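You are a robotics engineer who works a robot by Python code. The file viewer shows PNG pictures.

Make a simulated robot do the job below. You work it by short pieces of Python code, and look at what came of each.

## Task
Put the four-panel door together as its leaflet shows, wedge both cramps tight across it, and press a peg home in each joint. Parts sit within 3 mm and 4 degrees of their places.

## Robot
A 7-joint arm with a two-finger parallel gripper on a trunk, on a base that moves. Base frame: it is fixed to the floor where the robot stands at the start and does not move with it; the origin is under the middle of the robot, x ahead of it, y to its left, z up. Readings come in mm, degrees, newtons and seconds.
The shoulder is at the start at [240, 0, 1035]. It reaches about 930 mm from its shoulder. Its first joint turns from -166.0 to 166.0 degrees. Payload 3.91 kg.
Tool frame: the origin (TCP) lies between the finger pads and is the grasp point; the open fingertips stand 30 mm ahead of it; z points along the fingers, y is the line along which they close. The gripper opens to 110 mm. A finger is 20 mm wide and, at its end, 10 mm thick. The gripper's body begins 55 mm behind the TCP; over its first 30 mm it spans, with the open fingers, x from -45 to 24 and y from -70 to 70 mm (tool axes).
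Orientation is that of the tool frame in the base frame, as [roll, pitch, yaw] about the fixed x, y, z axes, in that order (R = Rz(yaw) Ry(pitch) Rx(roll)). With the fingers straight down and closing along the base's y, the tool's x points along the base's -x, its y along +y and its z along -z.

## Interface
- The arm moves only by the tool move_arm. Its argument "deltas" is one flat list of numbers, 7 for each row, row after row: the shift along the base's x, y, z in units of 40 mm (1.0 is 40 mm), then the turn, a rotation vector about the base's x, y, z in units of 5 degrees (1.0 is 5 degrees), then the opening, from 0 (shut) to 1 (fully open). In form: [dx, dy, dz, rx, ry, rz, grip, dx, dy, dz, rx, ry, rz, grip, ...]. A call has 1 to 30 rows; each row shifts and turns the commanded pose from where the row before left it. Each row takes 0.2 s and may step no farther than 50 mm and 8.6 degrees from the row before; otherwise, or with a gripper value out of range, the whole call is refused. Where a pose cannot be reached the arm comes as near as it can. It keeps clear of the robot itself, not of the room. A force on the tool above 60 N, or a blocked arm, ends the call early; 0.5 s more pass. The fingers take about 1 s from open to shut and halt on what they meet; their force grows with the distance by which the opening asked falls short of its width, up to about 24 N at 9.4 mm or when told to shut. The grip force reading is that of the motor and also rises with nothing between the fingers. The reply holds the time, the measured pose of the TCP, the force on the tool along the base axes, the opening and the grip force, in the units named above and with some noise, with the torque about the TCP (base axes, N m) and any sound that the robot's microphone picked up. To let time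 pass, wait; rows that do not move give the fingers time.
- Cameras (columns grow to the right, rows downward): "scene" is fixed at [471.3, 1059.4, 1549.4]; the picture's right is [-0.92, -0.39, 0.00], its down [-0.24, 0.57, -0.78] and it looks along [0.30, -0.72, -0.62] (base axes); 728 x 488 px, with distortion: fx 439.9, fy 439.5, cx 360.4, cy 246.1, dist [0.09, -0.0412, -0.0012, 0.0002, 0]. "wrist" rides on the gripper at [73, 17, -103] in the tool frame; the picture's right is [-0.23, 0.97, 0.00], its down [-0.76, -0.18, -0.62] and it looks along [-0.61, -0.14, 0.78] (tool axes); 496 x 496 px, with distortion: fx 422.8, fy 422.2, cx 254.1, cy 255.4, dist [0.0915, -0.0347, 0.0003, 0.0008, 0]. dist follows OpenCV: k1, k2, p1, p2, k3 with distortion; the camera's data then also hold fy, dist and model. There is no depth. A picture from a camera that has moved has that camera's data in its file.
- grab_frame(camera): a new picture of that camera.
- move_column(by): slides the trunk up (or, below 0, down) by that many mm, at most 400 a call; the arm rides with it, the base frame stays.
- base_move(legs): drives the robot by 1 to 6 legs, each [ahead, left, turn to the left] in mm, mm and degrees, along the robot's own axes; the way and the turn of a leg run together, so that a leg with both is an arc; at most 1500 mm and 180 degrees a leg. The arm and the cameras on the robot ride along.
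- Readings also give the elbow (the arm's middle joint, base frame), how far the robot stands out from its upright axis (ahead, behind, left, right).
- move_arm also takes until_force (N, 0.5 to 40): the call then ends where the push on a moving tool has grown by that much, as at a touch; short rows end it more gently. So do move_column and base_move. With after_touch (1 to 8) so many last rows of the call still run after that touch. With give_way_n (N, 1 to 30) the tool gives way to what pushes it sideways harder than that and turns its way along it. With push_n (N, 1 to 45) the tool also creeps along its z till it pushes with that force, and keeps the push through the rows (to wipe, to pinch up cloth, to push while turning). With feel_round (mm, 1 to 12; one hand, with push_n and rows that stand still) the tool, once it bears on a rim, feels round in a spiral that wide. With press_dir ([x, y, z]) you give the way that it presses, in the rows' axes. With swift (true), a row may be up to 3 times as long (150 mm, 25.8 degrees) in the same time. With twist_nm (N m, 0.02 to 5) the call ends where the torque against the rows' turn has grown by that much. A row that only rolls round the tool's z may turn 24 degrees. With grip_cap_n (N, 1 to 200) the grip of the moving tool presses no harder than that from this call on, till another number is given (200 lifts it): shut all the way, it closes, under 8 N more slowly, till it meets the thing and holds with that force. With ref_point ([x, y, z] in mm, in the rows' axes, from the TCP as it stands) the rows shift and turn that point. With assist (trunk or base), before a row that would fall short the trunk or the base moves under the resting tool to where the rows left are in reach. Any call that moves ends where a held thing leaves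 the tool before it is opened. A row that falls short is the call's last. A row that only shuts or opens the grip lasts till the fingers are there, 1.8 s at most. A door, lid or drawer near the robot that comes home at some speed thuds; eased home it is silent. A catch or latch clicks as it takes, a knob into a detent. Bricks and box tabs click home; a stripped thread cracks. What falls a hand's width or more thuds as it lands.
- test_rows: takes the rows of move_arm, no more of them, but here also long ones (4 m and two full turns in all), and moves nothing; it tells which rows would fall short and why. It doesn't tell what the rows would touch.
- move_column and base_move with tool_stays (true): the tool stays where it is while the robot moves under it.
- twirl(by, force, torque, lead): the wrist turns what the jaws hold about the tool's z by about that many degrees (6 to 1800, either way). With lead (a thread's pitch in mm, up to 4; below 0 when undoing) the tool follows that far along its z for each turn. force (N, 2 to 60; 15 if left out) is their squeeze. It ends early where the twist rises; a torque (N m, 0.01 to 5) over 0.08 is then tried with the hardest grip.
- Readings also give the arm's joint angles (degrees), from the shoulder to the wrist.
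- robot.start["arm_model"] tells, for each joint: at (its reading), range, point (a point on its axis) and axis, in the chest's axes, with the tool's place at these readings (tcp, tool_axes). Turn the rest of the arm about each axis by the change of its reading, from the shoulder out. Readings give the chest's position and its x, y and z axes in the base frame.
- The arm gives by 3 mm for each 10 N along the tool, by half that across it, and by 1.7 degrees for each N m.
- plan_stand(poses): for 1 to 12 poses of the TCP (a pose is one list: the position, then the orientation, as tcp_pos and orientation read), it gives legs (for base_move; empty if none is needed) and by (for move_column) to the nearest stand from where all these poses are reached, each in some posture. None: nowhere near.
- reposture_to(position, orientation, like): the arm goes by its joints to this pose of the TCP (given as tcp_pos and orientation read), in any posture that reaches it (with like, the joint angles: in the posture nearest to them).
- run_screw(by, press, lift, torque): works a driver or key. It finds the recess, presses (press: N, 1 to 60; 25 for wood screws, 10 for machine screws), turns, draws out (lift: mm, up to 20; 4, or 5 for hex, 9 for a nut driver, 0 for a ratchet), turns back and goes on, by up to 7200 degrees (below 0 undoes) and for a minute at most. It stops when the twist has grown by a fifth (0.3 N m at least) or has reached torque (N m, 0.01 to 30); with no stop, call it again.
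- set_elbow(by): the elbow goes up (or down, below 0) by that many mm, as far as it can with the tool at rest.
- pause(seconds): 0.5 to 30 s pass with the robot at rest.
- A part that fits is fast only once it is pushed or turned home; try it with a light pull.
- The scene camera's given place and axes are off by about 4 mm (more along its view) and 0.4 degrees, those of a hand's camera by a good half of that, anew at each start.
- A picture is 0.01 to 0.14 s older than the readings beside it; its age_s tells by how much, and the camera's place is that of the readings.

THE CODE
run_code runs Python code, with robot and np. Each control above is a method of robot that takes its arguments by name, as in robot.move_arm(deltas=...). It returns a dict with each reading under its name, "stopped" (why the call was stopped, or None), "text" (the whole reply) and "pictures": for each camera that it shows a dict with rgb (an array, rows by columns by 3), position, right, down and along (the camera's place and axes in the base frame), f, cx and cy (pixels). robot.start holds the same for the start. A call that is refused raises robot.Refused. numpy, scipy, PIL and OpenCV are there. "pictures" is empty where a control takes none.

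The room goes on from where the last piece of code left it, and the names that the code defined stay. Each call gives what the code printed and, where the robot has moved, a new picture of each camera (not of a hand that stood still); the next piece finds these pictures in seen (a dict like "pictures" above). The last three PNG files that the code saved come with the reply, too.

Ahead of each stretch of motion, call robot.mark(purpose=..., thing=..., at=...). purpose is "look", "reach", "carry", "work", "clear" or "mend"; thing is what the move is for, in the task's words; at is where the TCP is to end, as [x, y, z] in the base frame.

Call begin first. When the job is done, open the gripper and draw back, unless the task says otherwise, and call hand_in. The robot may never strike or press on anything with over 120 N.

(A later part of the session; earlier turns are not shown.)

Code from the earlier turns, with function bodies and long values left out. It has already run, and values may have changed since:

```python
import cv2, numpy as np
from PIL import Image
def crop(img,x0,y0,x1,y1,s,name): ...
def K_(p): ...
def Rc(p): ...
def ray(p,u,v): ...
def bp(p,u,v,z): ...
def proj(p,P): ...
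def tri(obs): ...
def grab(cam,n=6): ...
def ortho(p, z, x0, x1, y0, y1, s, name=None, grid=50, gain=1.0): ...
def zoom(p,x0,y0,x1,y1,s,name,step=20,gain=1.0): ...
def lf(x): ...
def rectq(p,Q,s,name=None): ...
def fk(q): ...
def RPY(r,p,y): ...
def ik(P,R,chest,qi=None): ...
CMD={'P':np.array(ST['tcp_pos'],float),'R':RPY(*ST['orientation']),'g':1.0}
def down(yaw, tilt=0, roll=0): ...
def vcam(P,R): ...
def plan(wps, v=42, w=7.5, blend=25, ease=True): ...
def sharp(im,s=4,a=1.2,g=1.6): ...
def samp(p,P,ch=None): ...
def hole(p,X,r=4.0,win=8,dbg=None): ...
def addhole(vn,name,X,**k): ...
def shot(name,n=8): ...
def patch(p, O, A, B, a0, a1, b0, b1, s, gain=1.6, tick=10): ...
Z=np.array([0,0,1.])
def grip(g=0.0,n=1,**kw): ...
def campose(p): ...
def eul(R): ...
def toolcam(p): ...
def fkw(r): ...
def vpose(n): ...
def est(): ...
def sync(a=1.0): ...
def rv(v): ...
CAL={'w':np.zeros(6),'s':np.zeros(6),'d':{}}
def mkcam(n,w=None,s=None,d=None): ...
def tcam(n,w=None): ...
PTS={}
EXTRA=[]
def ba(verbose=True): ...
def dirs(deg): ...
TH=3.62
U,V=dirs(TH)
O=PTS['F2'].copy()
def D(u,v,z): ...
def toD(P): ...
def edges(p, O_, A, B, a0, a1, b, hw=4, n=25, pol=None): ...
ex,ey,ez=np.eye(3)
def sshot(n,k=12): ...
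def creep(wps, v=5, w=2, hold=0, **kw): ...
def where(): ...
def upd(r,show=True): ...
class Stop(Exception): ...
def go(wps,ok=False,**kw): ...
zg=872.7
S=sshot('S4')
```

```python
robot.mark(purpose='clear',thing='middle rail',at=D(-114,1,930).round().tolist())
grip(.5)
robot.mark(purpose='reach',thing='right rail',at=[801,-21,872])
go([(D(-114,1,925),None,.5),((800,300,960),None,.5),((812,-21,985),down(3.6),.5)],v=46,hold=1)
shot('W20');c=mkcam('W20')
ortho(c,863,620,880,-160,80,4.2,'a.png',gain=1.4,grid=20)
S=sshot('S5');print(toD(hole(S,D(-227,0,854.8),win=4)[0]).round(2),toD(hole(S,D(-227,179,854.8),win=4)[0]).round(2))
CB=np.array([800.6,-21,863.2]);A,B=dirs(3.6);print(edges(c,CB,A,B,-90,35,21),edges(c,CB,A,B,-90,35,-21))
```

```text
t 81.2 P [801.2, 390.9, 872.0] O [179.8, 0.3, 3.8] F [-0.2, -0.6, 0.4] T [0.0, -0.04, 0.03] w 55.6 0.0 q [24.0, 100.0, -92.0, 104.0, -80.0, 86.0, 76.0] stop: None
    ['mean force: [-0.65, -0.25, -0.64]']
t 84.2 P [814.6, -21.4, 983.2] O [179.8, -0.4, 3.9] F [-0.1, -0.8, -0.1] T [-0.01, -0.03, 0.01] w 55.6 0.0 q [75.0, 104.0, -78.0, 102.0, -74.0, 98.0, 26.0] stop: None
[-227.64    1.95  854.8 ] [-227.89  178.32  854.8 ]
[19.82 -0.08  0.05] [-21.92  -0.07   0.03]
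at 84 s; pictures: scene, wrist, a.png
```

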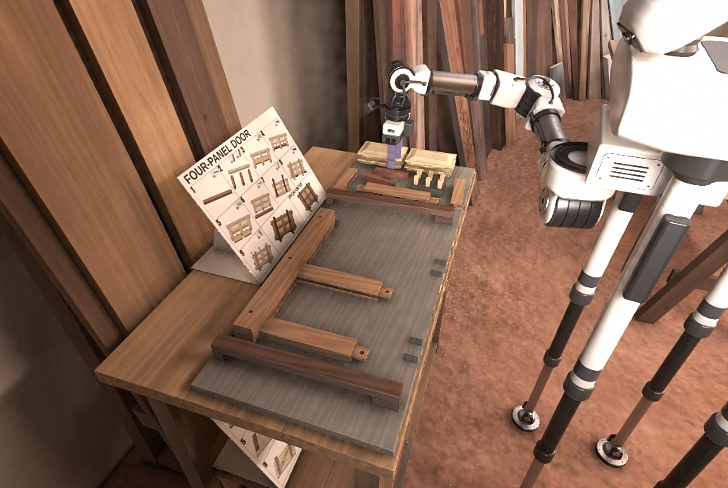

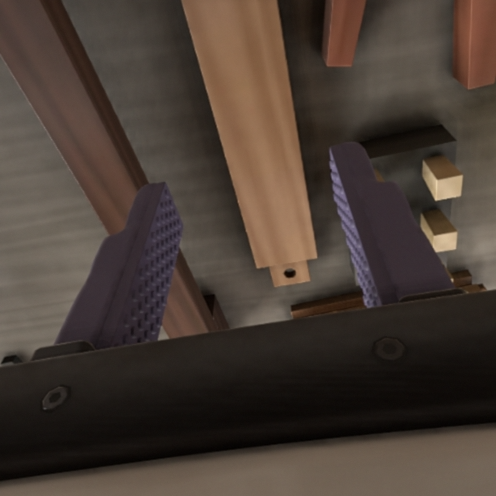

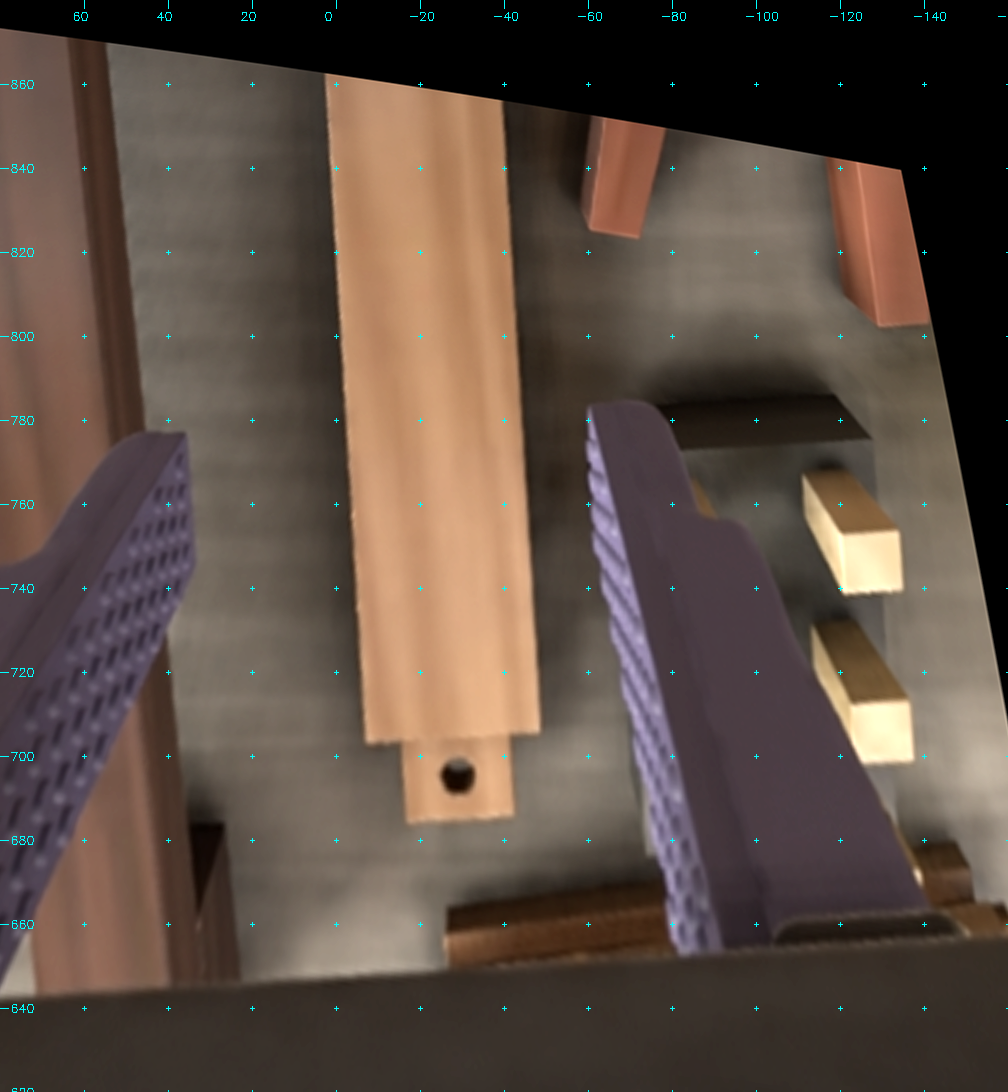

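```python
dbg=[];addhole('W20','BT1',(688,-29,854.8))
sync(.8)
go([((802,-22,935),down(3.55),.5),((802,-22,900),None,.5),((802,-22,878),None,.5)],v=34)
sync(.8);print(CMD['P'].round(1))
creep([((802,-22,872),down(3.55),.5)],v=3,until_force=5)
grip(0,n=2);print(est()[0].round(1))
```

```text
W20 BT1 [687.84 -26.47 854.8 ] 4.08
t 85.8 P [801.2, -22.7, 878.6] O [-179.6, -0.2, 3.4] F [-1.0, -0.9, 0.2] T [-0.03, -0.02, 0.01] w 55.6 0.1 q [77.0, 96.0, -87.0, 109.0, -83.0, 90.0, 28.0] stop: None
[800.9 -22.8 878. ]
t 86.7 P [802.5, -20.6, 872.6] O [179.6, 0.1, 3.4] F [0.2, -0.3, 0.5] T [0.01, 0.04, -0.01] w 55.6 0.0 q [77.0, 96.0, -88.0, 109.0, -84.0, 90.0, 29.0] stop: None
t 88.0 P [802.5, -20.6, 872.8] O [179.6, 0.1, 3.4] F [0.2, 0.4, -0.4] T [0.0, 0.17, 0.0] w 41.6 24.4 q [77.0, 96.0, -88.0, 109.0, -84.0, 90.0, 29.0] stop: None
    ['mean force: [-0.21, 0.06, 0.06]']
[801.9 -21.2 872.9]
at 88 s; pictures: scene, wrist
```

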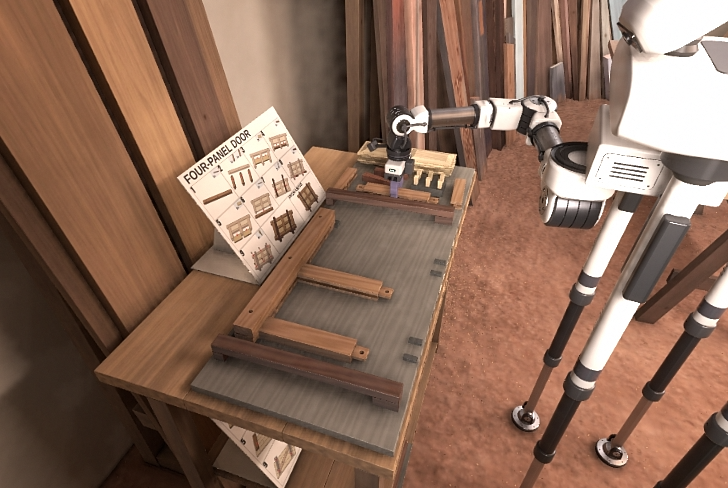

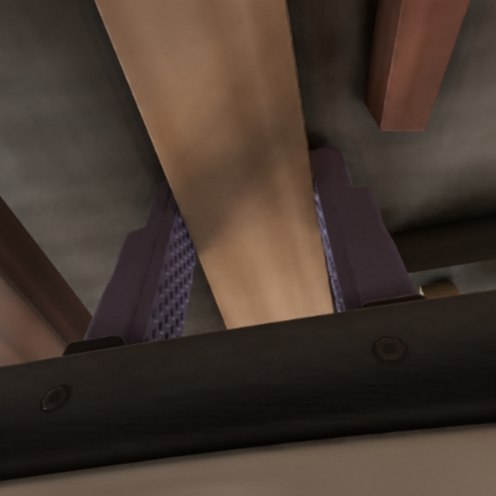

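```python
sync();zg=872.7
robot.mark(purpose='carry',thing='right rail',at=D(-113,-178,zg).round().tolist())
go([((802,-21,925),None,0),((798,0,940),down(TH),0),(D(-152,-255,940),None,0),(D(-153,-190,915),None,0),(D(-153,-178,892),None,0),(D(-152,-178,zg+3),None,0)],v=30,hold=1)
sync(.7);where()
go([(D(-147.5,-178,zg-.7),down(TH),0)],v=3,ease=False,hold=2);where()
shot('W21');t=tcam('W21');print(edges(t,(0,0,9.5),ex,ey,-30,45,21),edges(t,(0,0,9.5),ex,ey,-30,45,-21))
S=sshot('S6');dbg=[]
for du in (114,-114):
    print(toD(hole(S,D(-148+du,-178,CAL['z']-8.4),win=4,dbg=dbg)[0]).round(2))
Image.fromarray(np.hstack(dbg)).save('a.png')
```

```text
t 91.0 P [774.2, 210.0, 874.2] O [-179.9, 0.1, 3.9] F [0.0, -0.1, -1.3] T [0.02, 0.01, 0.01] w 41.6 24.5 q [54.0, 101.0, -89.0, 121.0, -80.0, 85.0, 63.0] stop: None
door [-150.9 -177.7  874.5] [-1.7987e+02  1.0000e-01  3.8700e+00] cmd [-151.2 -177.8  874.9]
t 91.9 P [778.4, 208.4, 873.0] O [179.9, 0.1, 3.9] F [-0.6, -0.1, 1.0] T [-0.13, 0.01, -0.03] w 41.6 24.1 q [54.0, 101.0, -90.0, 121.0, -80.0, 85.0, 62.0] stop: None
    ['mean force: [-0.6, -0.35, 1.56]']
door [-147.1 -178.4  872.8] [1.7997e+02 1.7000e-01 3.8400e+00] cmd [-147.5 -178.   872. ]
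[20.59  0.17  0.07] [-20.61  -0.12   0.04]
[ -34.82 -177.91  854.8 ]
[-262.   -179.47  854.8 ]
at 92 s; pictures: scene, wrist, a.png
```

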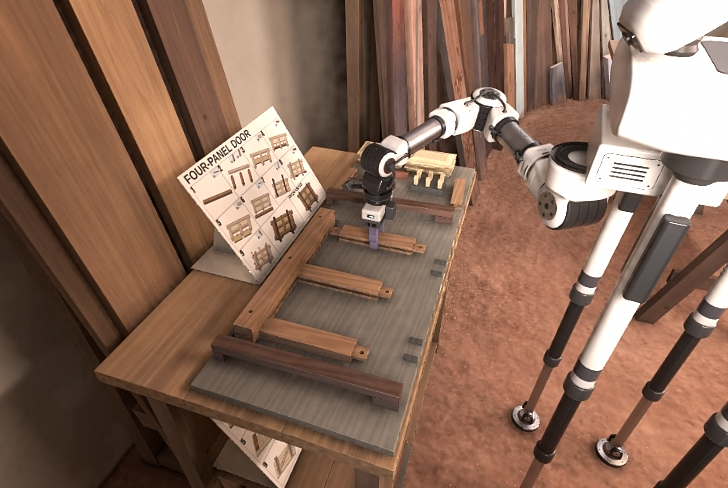

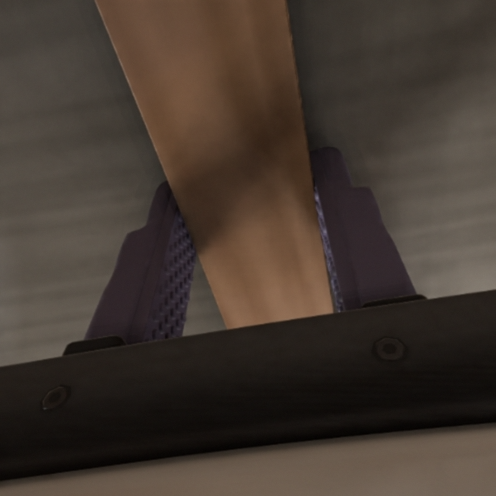

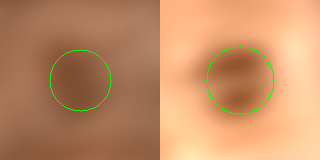

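```python
robot.mark(purpose='work',thing='right rail into the first stile',at=D(-113,-178,872).round().tolist())
creep([(D(-141,-178.3,872.1),None,0),(D(-107,-178.3,872.1),None,0)],v=3,until_force=10);where()
```

```text
t 95.6 P [813.7, 211.7, 873.4] O [180.0, 0.4, 3.7] F [-1.2, -0.6, -0.8] T [0.01, -0.07, -0.01] w 41.6 24.1 q [50.0, 101.0, -90.0, 114.0, -80.0, 85.0, 59.0] stop: stopped in row 15: the force on the tool changed by as much as was asked; the commanded pose now lies on the row's line, as far along as the tool got
door [-112.  -177.5  873.2] [-179.87    0.48    3.7 ] cmd [-112.  -177.5  873.2]
at 96 s; pictures: scene, wrist
```

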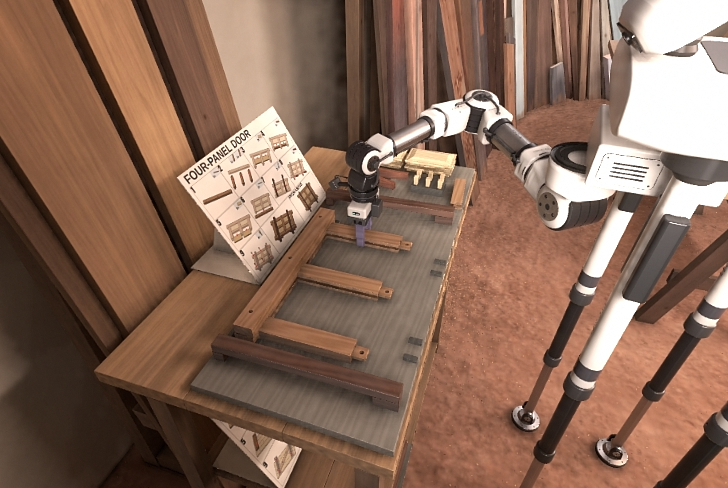

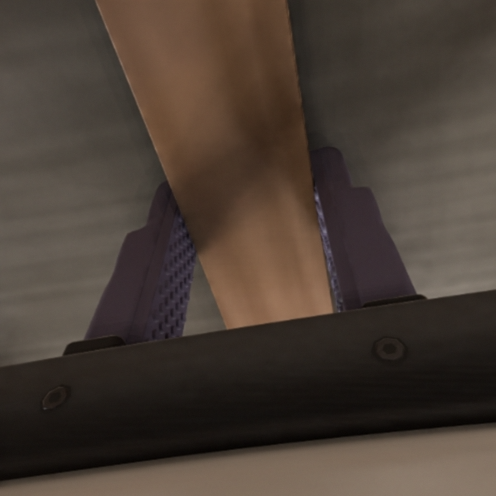

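```python
robot.mark(purpose='clear',thing='right rail',at=D(-113,-178,930).round().tolist())
grip(.55)
robot.mark(purpose='reach',thing='first panel',at=[765,-215,910])
go([(D(-112,-177.5,925),None,.55),((812,100,980),None,.8),((800,-170,1035),down(3.6),1)],v=46,hold=1)
shot('W22');c=mkcam('W22')
ortho(c,890,600,880,-330,-40,3.8,'a.png',gain=1.1,grid=20)
S=sshot('S7');print([toD(hole(S,D(-227,v,854.8),win=4)[0]).round(2) for v in(179,0,-179)])
zoom(mkcam('S0'),350,130,470,200,10,'b.png',gain=.9,step=10);
```

```text
t 96.3 P [813.5, 212.1, 874.2] O [-179.8, -0.1, 3.8] F [-1.1, 0.3, 0.0] T [0.02, 0.0, -0.01] w 60.6 0.0 q [50.0, 101.0, -90.0, 114.0, -80.0, 85.0, 59.0] stop: None
    ['mean force: [-0.02, 0.39, -0.76]']
t 99.2 P [797.4, -170.9, 1036.7] O [179.6, -0.5, 3.5] F [0.7, -0.7, -0.2] T [0.01, -0.01, 0.01] w 110.3 0.1 q [82.0, 107.0, -78.0, 85.0, -74.0, 102.0, 3.0] stop: None
[array([-227.95,  178.32,  854.8 ]), array([-227.61,    1.98,  854.8 ]), array([-228.53, -177.62,  854.8 ])]
at 99 s; pictures: scene, wrist, a.png, b.png
```

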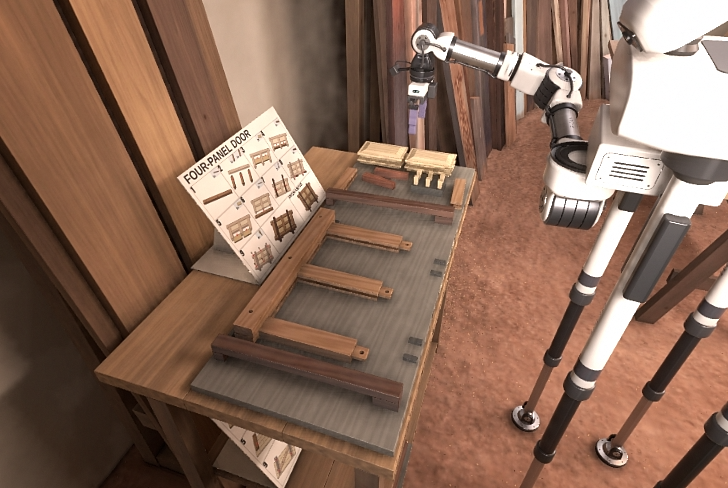

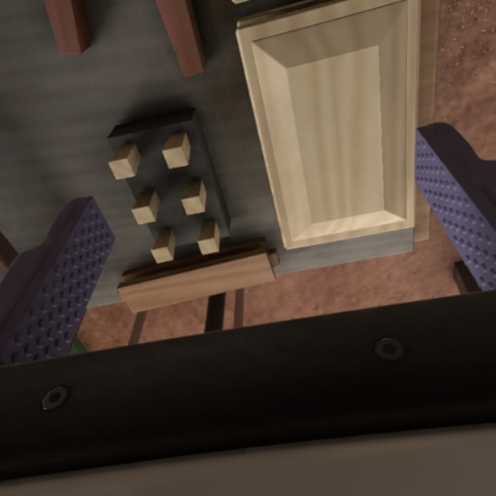

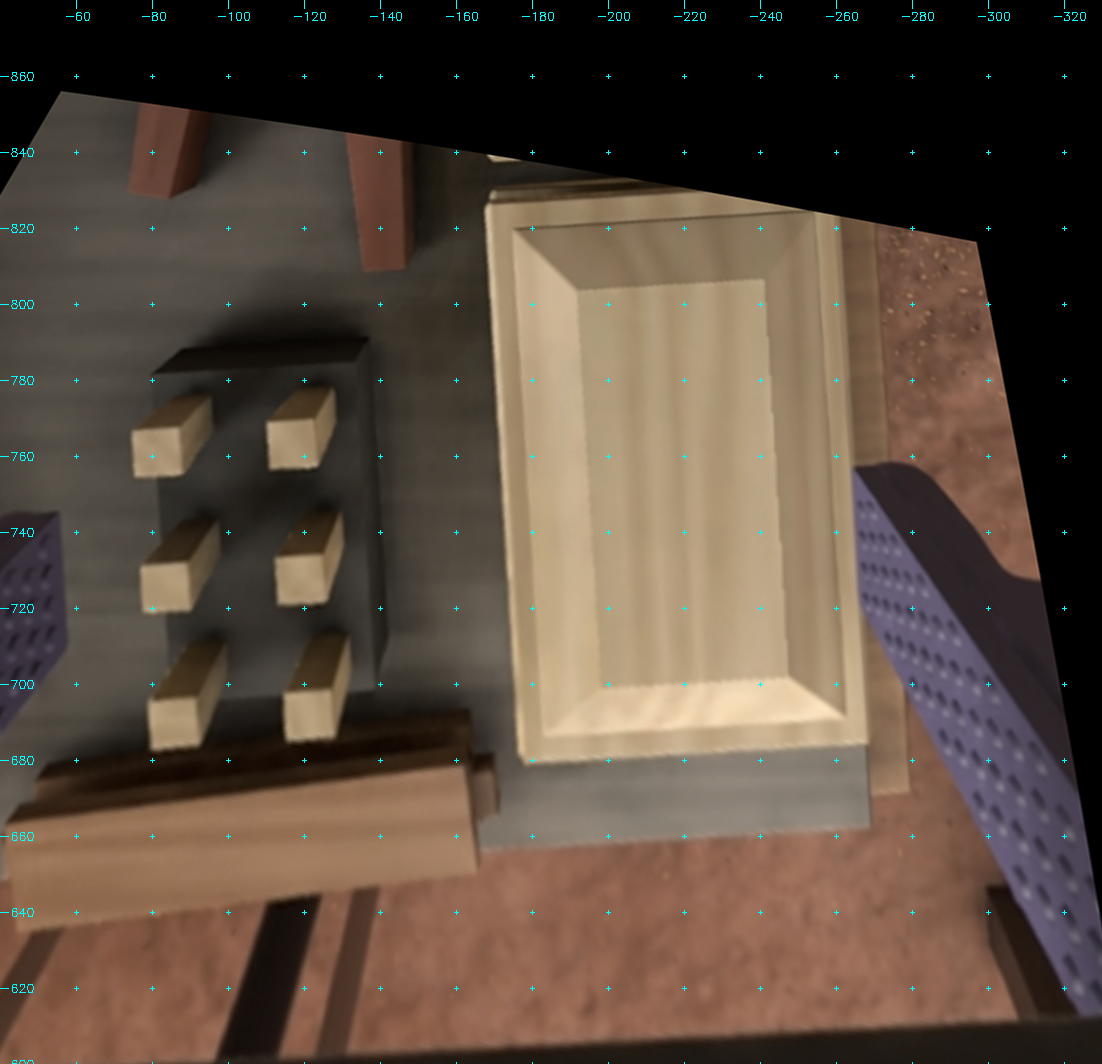

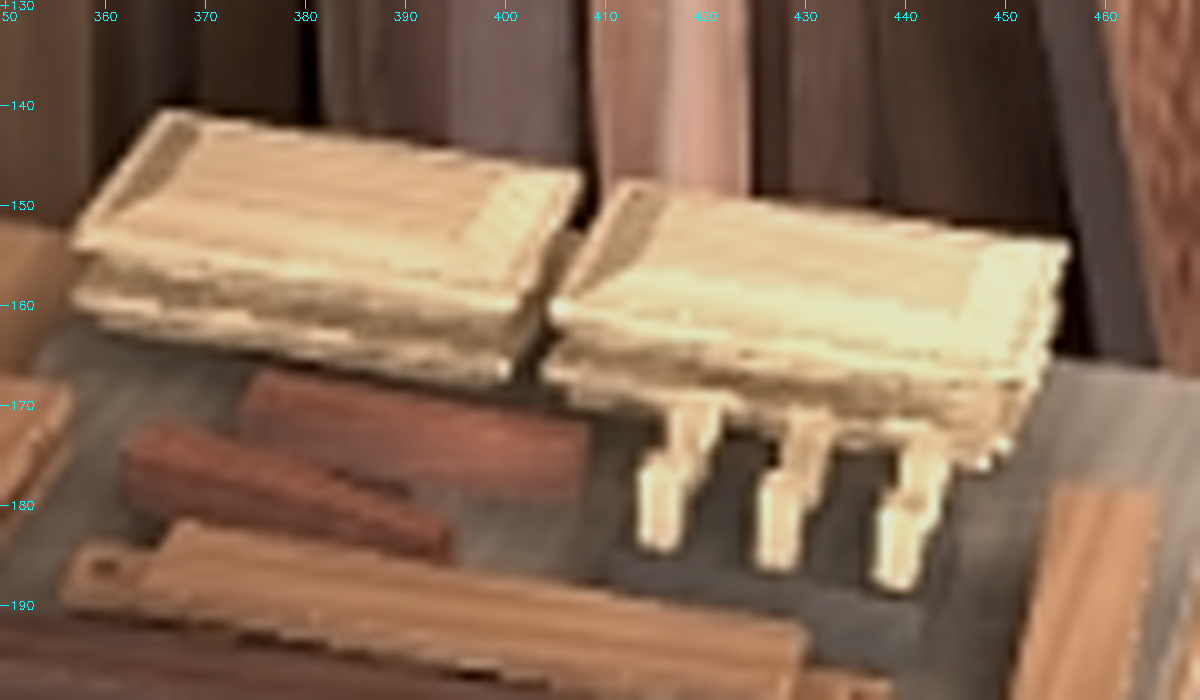

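```python
S=mkcam('S0');c=mkcam('W22')
w=lambda x,y: proj(c,[x,y,890])[0]
for a,b in [((404.3,160.0),w(826,-167.8)),((456.3,153.6),w(684.5,-268)),((452.5,167.0),w(679,-176.5))]:
    print(tri([(S,*a),(c,*b)]))
c2=mkcam('W20');w2=lambda x,y: proj(c2,[x,y,863])[0]
print('peg',tri([(c2,*w2(746.5,-127.5)),(c,*w(763.3,-116.7))]),tri([(c2,*w2(706,-129.6)),(c,*w(727.6,-118.8))]))
print('holder',tri([(c2,*w2(775.5,-127.5)),(c,*w(784.8,-133.5))]),bp(c,*w(791.3,-136.8),839.5))
zoom(c,200,0,440,260,4.4,'a.png',gain=1.2,step=20);
```

```text
(array([ 826.06806078, -167.42254858,  887.09188361]), [array([ 0.2, -0. ]), array([-0.6, -1.2])])
(array([ 683.71583243, -268.36907456,  888.65152681]), [array([ 0., -0.]), array([-0.1, -0.2])])
(array([ 675.23638915, -176.94747369,  886.96800298]), [array([-0.4,  0.2]), array([0.9, 1.4])])
peg (array([ 762.96012807, -116.4638766 ,  889.01295696]), [array([0. , 0.1]), array([ 0. , -0.1])]) (array([ 726.91021078, -118.48046717,  888.64972814]), [array([0., 0.]), array([ 0. , -0.1])])
holder (array([ 775.12777691, -127.92276362,  862.04625059]), [array([ 0.1, -0.2]), array([-0. ,  0.1])]) [ 775.27699454 -127.43362969  839.5       ]
at 99 s; pictures: a.png
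```

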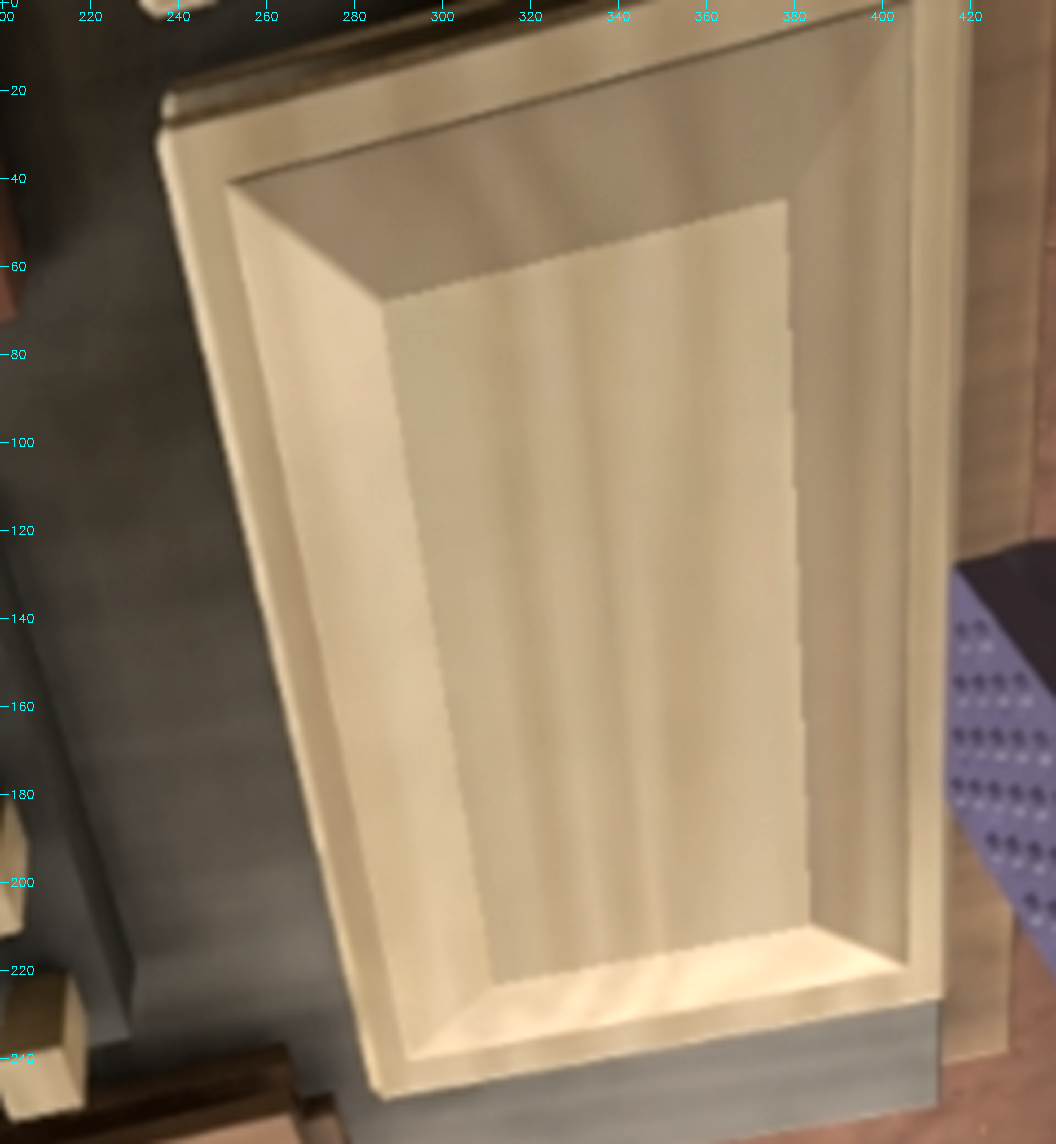

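```python
def rect(c,C,ang,z,hl,hw,ra=None,rb=None,sw=3,sides='lrfn'):
    # edges of a rectangle: l=+B, r=-B, f=+A, n=-A
    A,B=dirs(ang);C=np.array([C[0],C[1],z],float);o={}
    ra=ra or (-hl*.8,hl*.8);rb=rb or (-hw*.7,hw*.7)
    if 'l' in sides:o['l']=edges(c,C,A,B,*ra,hw,hw=sw)
    if 'r' in sides:o['r']=edges(c,C,A,B,*ra,-hw,hw=sw)
    if 'f' in sides:o['f']=edges(c,C,B,A,*rb,hl,hw=sw)
    if 'n' in sides:o['n']=edges(c,C,B,A,*rb,-hl,hw=sw)
    return {k:v.tolist() for k,v in o.items()}
for z in(885,887,889): print(z,rect(c,(754,-218),3.4,z,74.5,46,ra=(-60,50),rb=(-5,38)))
sync()
go([((758,-218,975),down(3.4),1)],hold=1)
shot('W23');c3=mkcam('W23')
for z in(885,887,889): print(z,rect(c3,(754,-218),3.4,z,74.5,46,ra=(-5,30),rb=(-30,30),sides='lrn'))
ortho(c3,887,640,830,-290,-140,5,'a.png',gain=1.1,grid=20);
```

```text
885 {'l': [46.32, 0.17, 0.04], 'r': [-47.89, -0.66, 0.2], 'f': [74.1, -0.18, 0.02], 'n': [-76.45, 0.11, 0.05]}
887 {'l': [46.16, 0.14, 0.04], 'r': [-47.4, -0.8, 0.2], 'f': [74.48, -0.2, 0.03], 'n': [-74.95, 0.13, 0.04]}
889 {'l': [46.02, 0.14, 0.03], 'r': [-46.82, -0.77, 0.19], 'f': [74.8, -0.18, 0.02], 'n': [-73.42, 0.15, 0.07]}
t 100.5 P [761.4, -217.2, 973.4] O [-179.9, -0.1, 3.6] F [-0.3, 0.6, 1.2] T [-0.02, 0.0, 0.01] w 110.3 0.0 q [89.0, 102.0, -82.0, 88.0, -78.0, 99.0, -2.0] stop: None
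885 {'l': [46.99, 0.03, 0.0], 'r': [-48.06, 0.06, 0.05], 'n': [-76.52, -0.07, 0.05]}
887 {'l': [46.3, 0.02, 0.01], 'r': [-47.73, 0.04, 0.02], 'n': [-74.87, -0.08, 0.04]}
889 {'l': [45.61, 0.19, 0.02], 'r': [-47.41, 0.07, 0.01], 'n': [-73.22, -0.07, 0.05]}
at 100 s; pictures: scene, wrist, a.png
```

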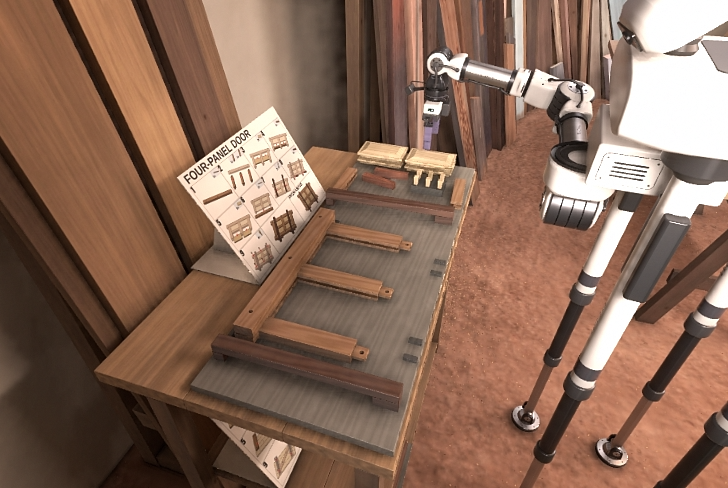

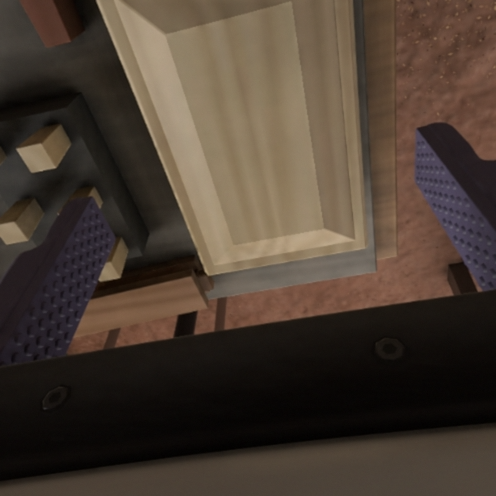

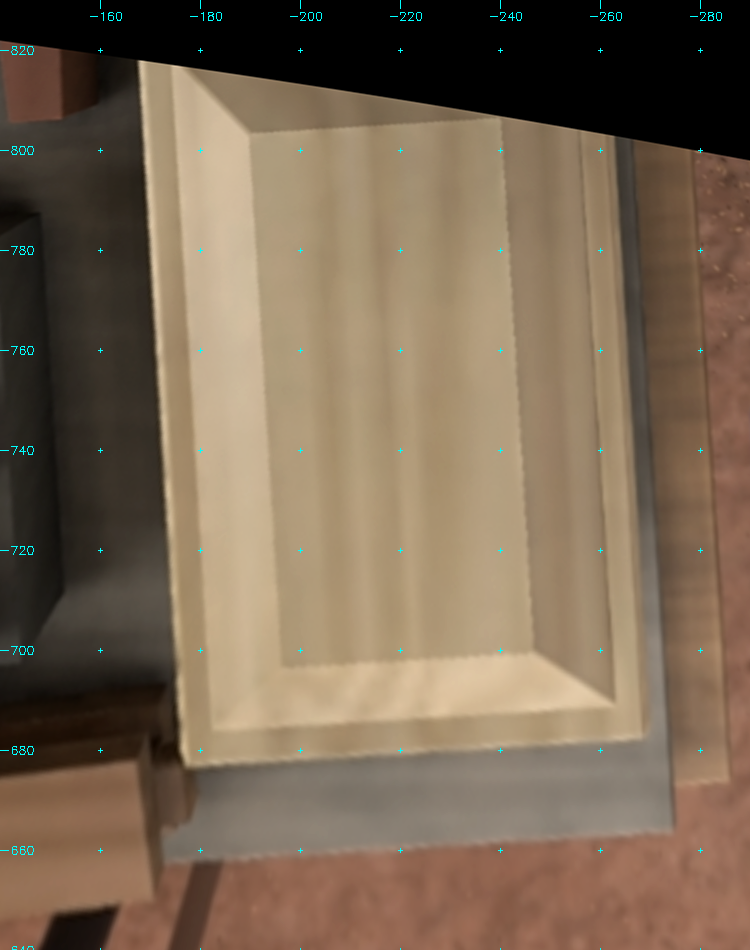

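```python
sync(.7)
go([((753.8,-218.7,935),down(3.45),1),((753.8,-218.7,912),None,1)],v=30)
sync(.7);print(CMD['P'].round(1))
creep([((753.8,-218.7,905.5),down(3.45),1)],v=3.5,until_force=5)
grip(0,n=2);print(est()[0].round(1))
shot('W24');t=tcam('W24')
Image.fromarray(patch(t,(0,0,18.5),ey,ex,-60,60,-50,70,7,gain=1.2)).save('a.png')
```

```text
t 101.6 P [755.4, -219.6, 911.7] O [180.0, 0.0, 3.5] F [0.3, 0.4, -0.4] T [-0.02, -0.02, 0.0] w 110.3 0.0 q [91.0, 98.0, -86.0, 93.0, -82.0, 94.0, -1.0] stop: None
[ 754.1 -219.2  911.8]
t 102.4 P [756.0, -218.6, 906.0] O [180.0, 0.0, 3.6] F [0.9, -0.6, 0.1] T [-0.02, 0.0, 0.04] w 110.3 0.1 q [91.0, 97.0, -86.0, 93.0, -82.0, 94.0, -1.0] stop: None
t 103.8 P [756.0, -218.7, 906.0] O [180.0, 0.0, 3.5] F [-0.2, 0.2, 1.0] T [-0.02, -0.01, -0.03] w 94.5 23.7 q [91.0, 97.0, -86.0, 93.0, -82.0, 94.0, -1.0] stop: None
    ['mean force: [0.0, 0.16, 0.04]']
[ 755.1 -218.1  906.2]
at 104 s; pictures: scene, wrist, a.png
```

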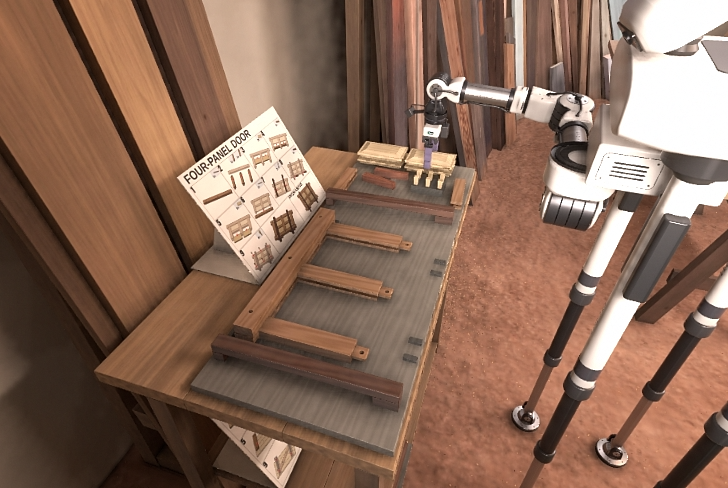

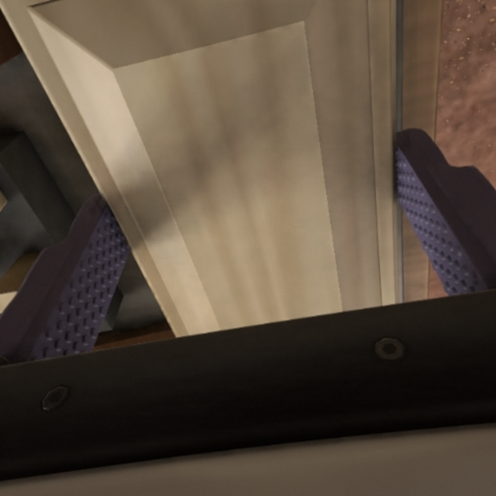

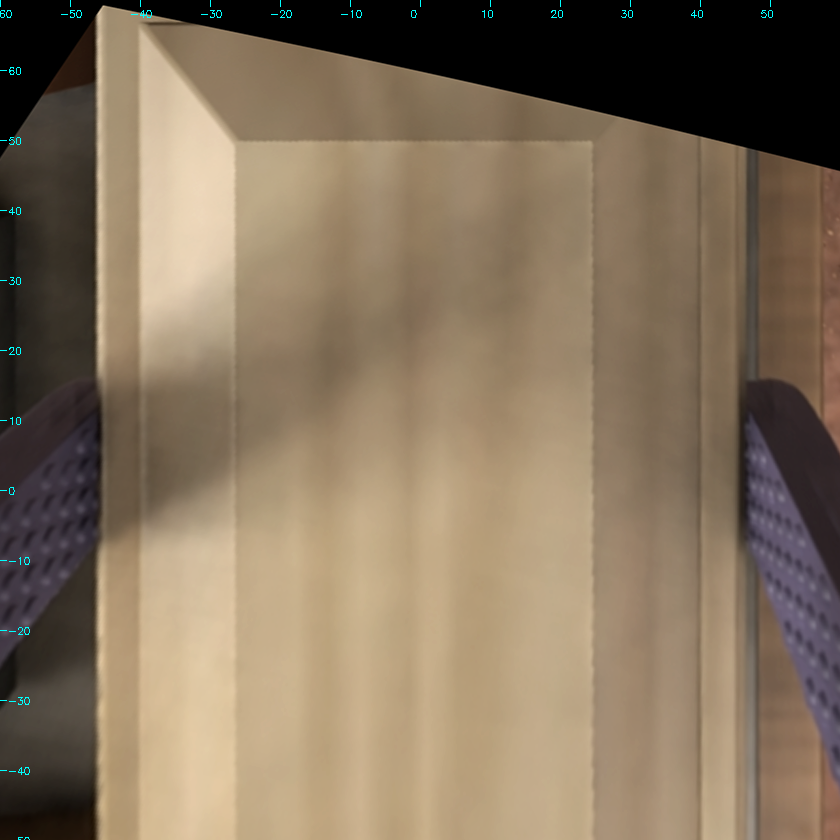

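```python
def dortho(c,z,u0,u1,v0,v1,s,gain=1.4,tick=10): return patch(c,O+z*Z,-V,U,-v1,-v0,u0,u1,s,gain=gain,tick=tick)
c1=mkcam('W1');c0=mkcam('W0');S=mkcam('S7')
Image.fromarray(np.vstack([dortho(c1,847.5,-350,-290,-180,-70,8,gain=2),dortho(c0,847.5,-350,-290,-180,-70,8,gain=2),dortho(S,847.5,-350,-290,-180,-70,8,gain=1.2)])).save('a.png')
Image.fromarray(dortho(S,854.8,-350,-170,-230,230,3,gain=1.2,tick=20)).save('b.png')
```

```text
at 104 s; pictures: a.png, b.png
```

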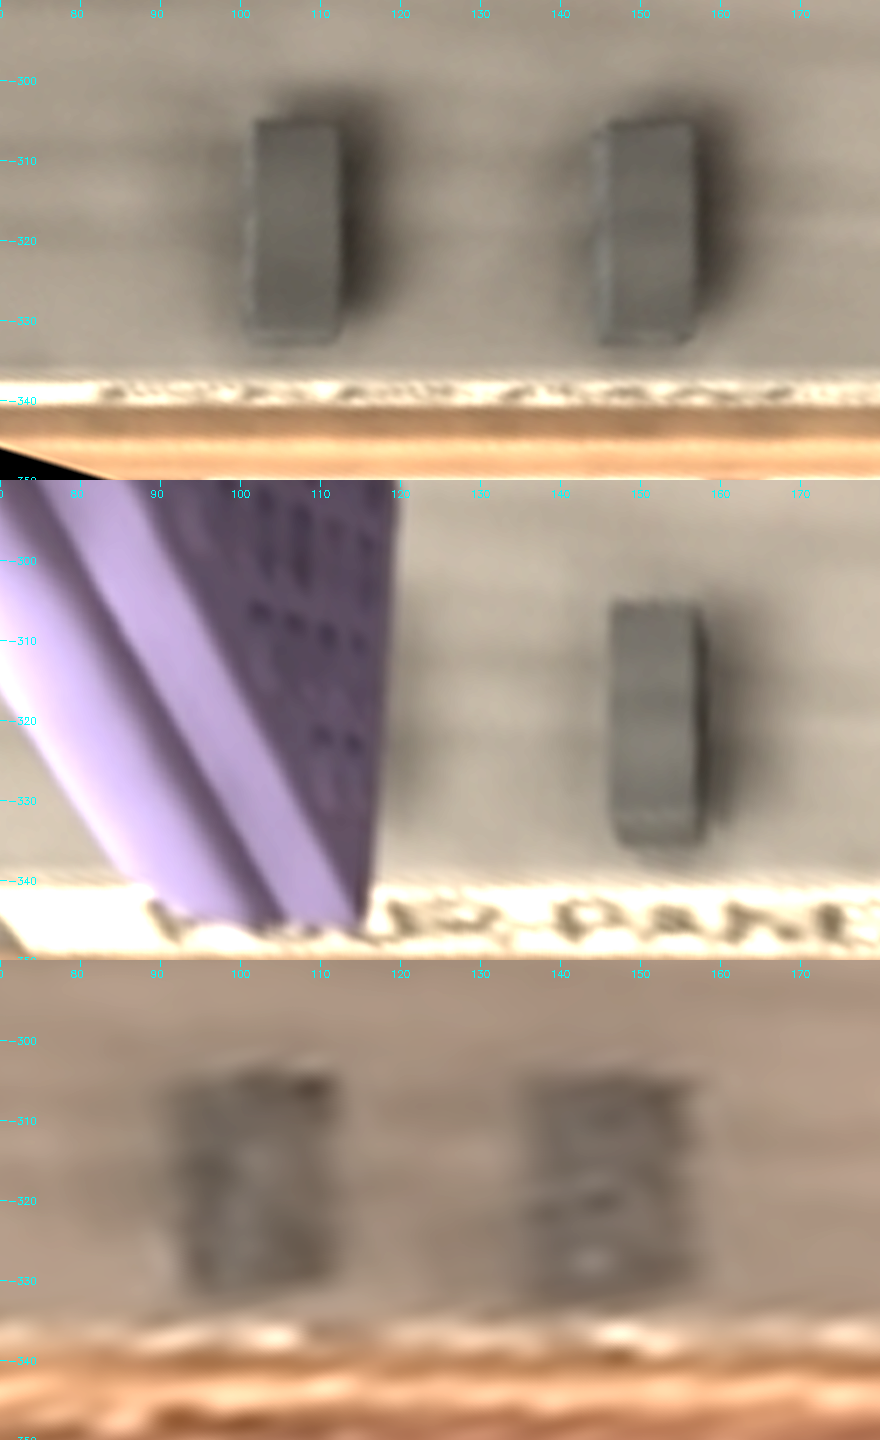

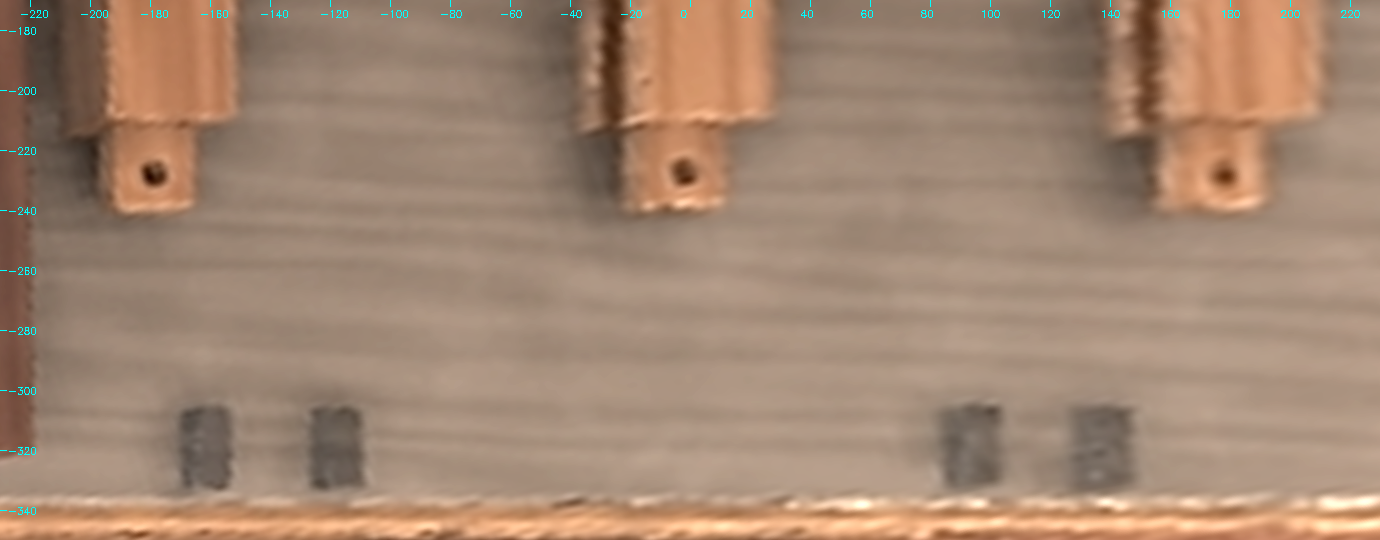

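```python
sync(.7)
robot.mark(purpose='carry',thing='first panel, right bay',at=D(-262,-85,873).round().tolist())
go([((755,-218,945),None,0),((750,-170,960),down(15),0),(D(-255,-150,955),down(TH+90),0),(D(-264,-85.3,925),None,0),(D(-264,-85.3,893),None,0)],v=34,hold=1)
sync(.7);where()
shot('W25');t=tcam('W25');S=sshot('S8')
Image.fromarray(patch(t,(0,0,21),ey,ex,-70,70,-50,70,6,gain=1.2)).save('a.png')
zoom(S,360,215,460,310,10,'b.png',gain=1.,step=10);
```

```text
t 108.2 P [655.2, 292.6, 892.7] O [179.8, -0.2, 93.4] F [-0.7, 0.1, -1.3] T [-0.01, 0.0, -0.02] w 94.5 23.5 q [46.0, 104.0, -83.0, 138.0, -76.0, 84.0, -1.0] stop: None
door [-263.8  -86.8  892.6] [ 1.7982e+02 -1.6000e-01  9.3410e+01] cmd [-263.9  -86.4  892.7]
at 108 s; pictures: scene, wrist, a.png, b.png
```

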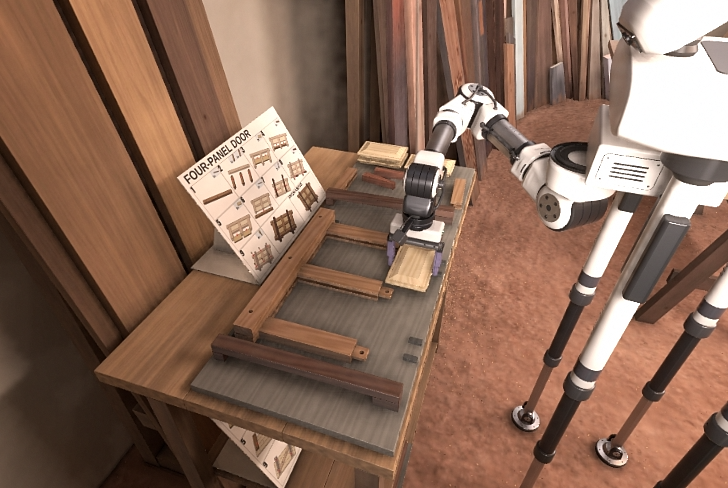

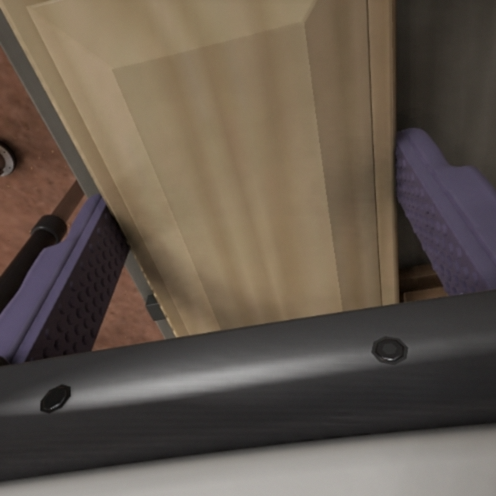

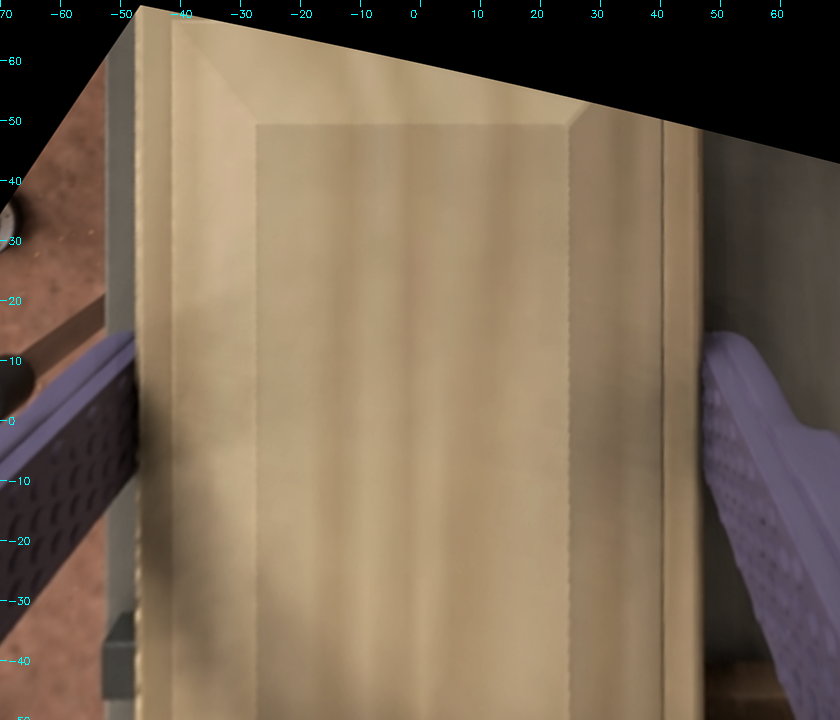

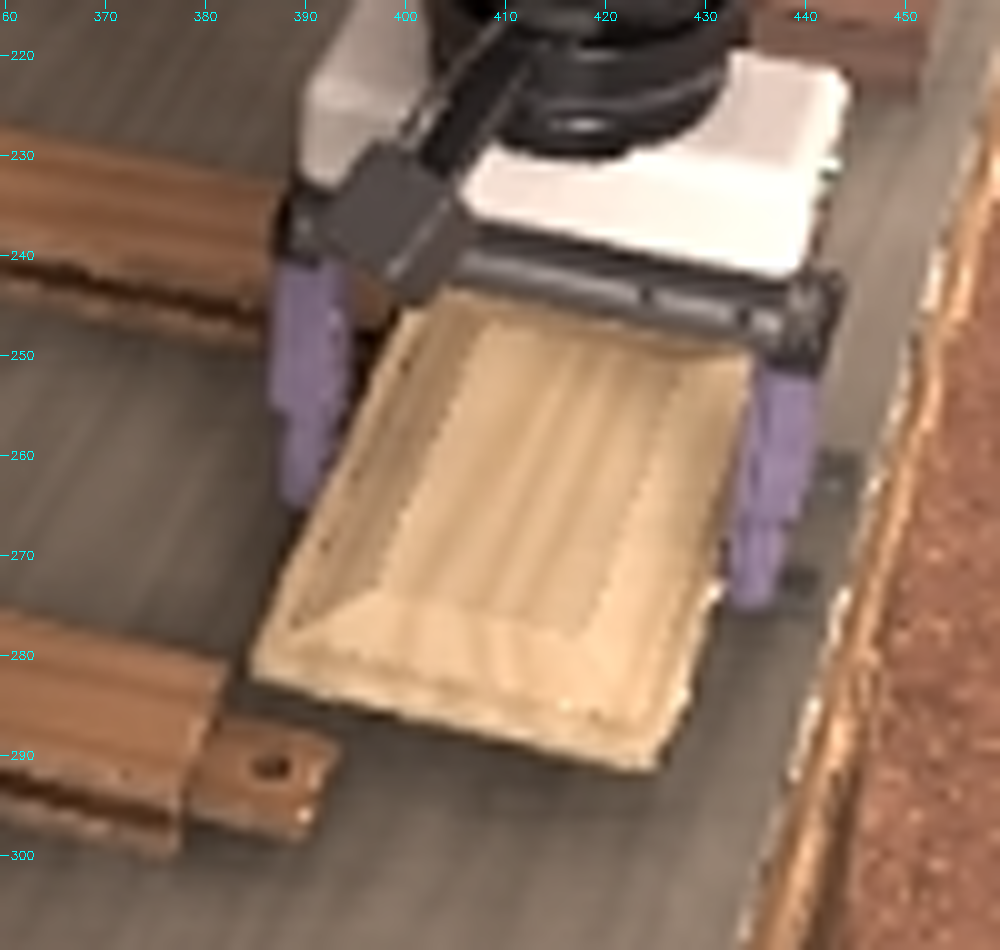

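```python
go([(D(-262.5,-85.3,886),down(TH+90),0)],v=4,ease=False,hold=1);sync(.7);where()
creep([(D(-262.5,-85.3,871),down(TH+90),0)],v=2.5,until_force=3);where()
S=sshot('S9');zoom(S,360,215,460,310,10,'b.png',gain=1.,step=10);
```

```text
t 109.0 P [657.2, 294.8, 885.4] O [179.8, -0.2, 93.9] F [0.1, 0.0, -2.2] T [-0.01, -0.02, -0.04] w 94.5 23.7 q [45.0, 103.0, -84.0, 138.0, -77.0, 84.0, -2.0] stop: None
door [-262.   -85.3  885.4] [ 1.7991e+02 -1.6000e-01  9.3880e+01] cmd [-262.1  -85.3  885.6]
t 110.4 P [656.3, 295.9, 880.8] O [179.8, -0.2, 93.9] F [0.0, 0.3, -1.2] T [0.0, 0.02, 0.02] w 94.5 24.0 q [45.0, 103.0, -85.0, 138.0, -78.0, 83.0, -1.0] stop: stopped in row 5: the force on the tool changed by as much as was asked; the commanded pose now lies on the row's line, as far along as the tool got
door [-262.7  -84.3  881.2] [179.86  -0.19  93.86] cmd [-262.7  -84.3  881.2]
at 110 s; pictures: scene, wrist, b.png
```

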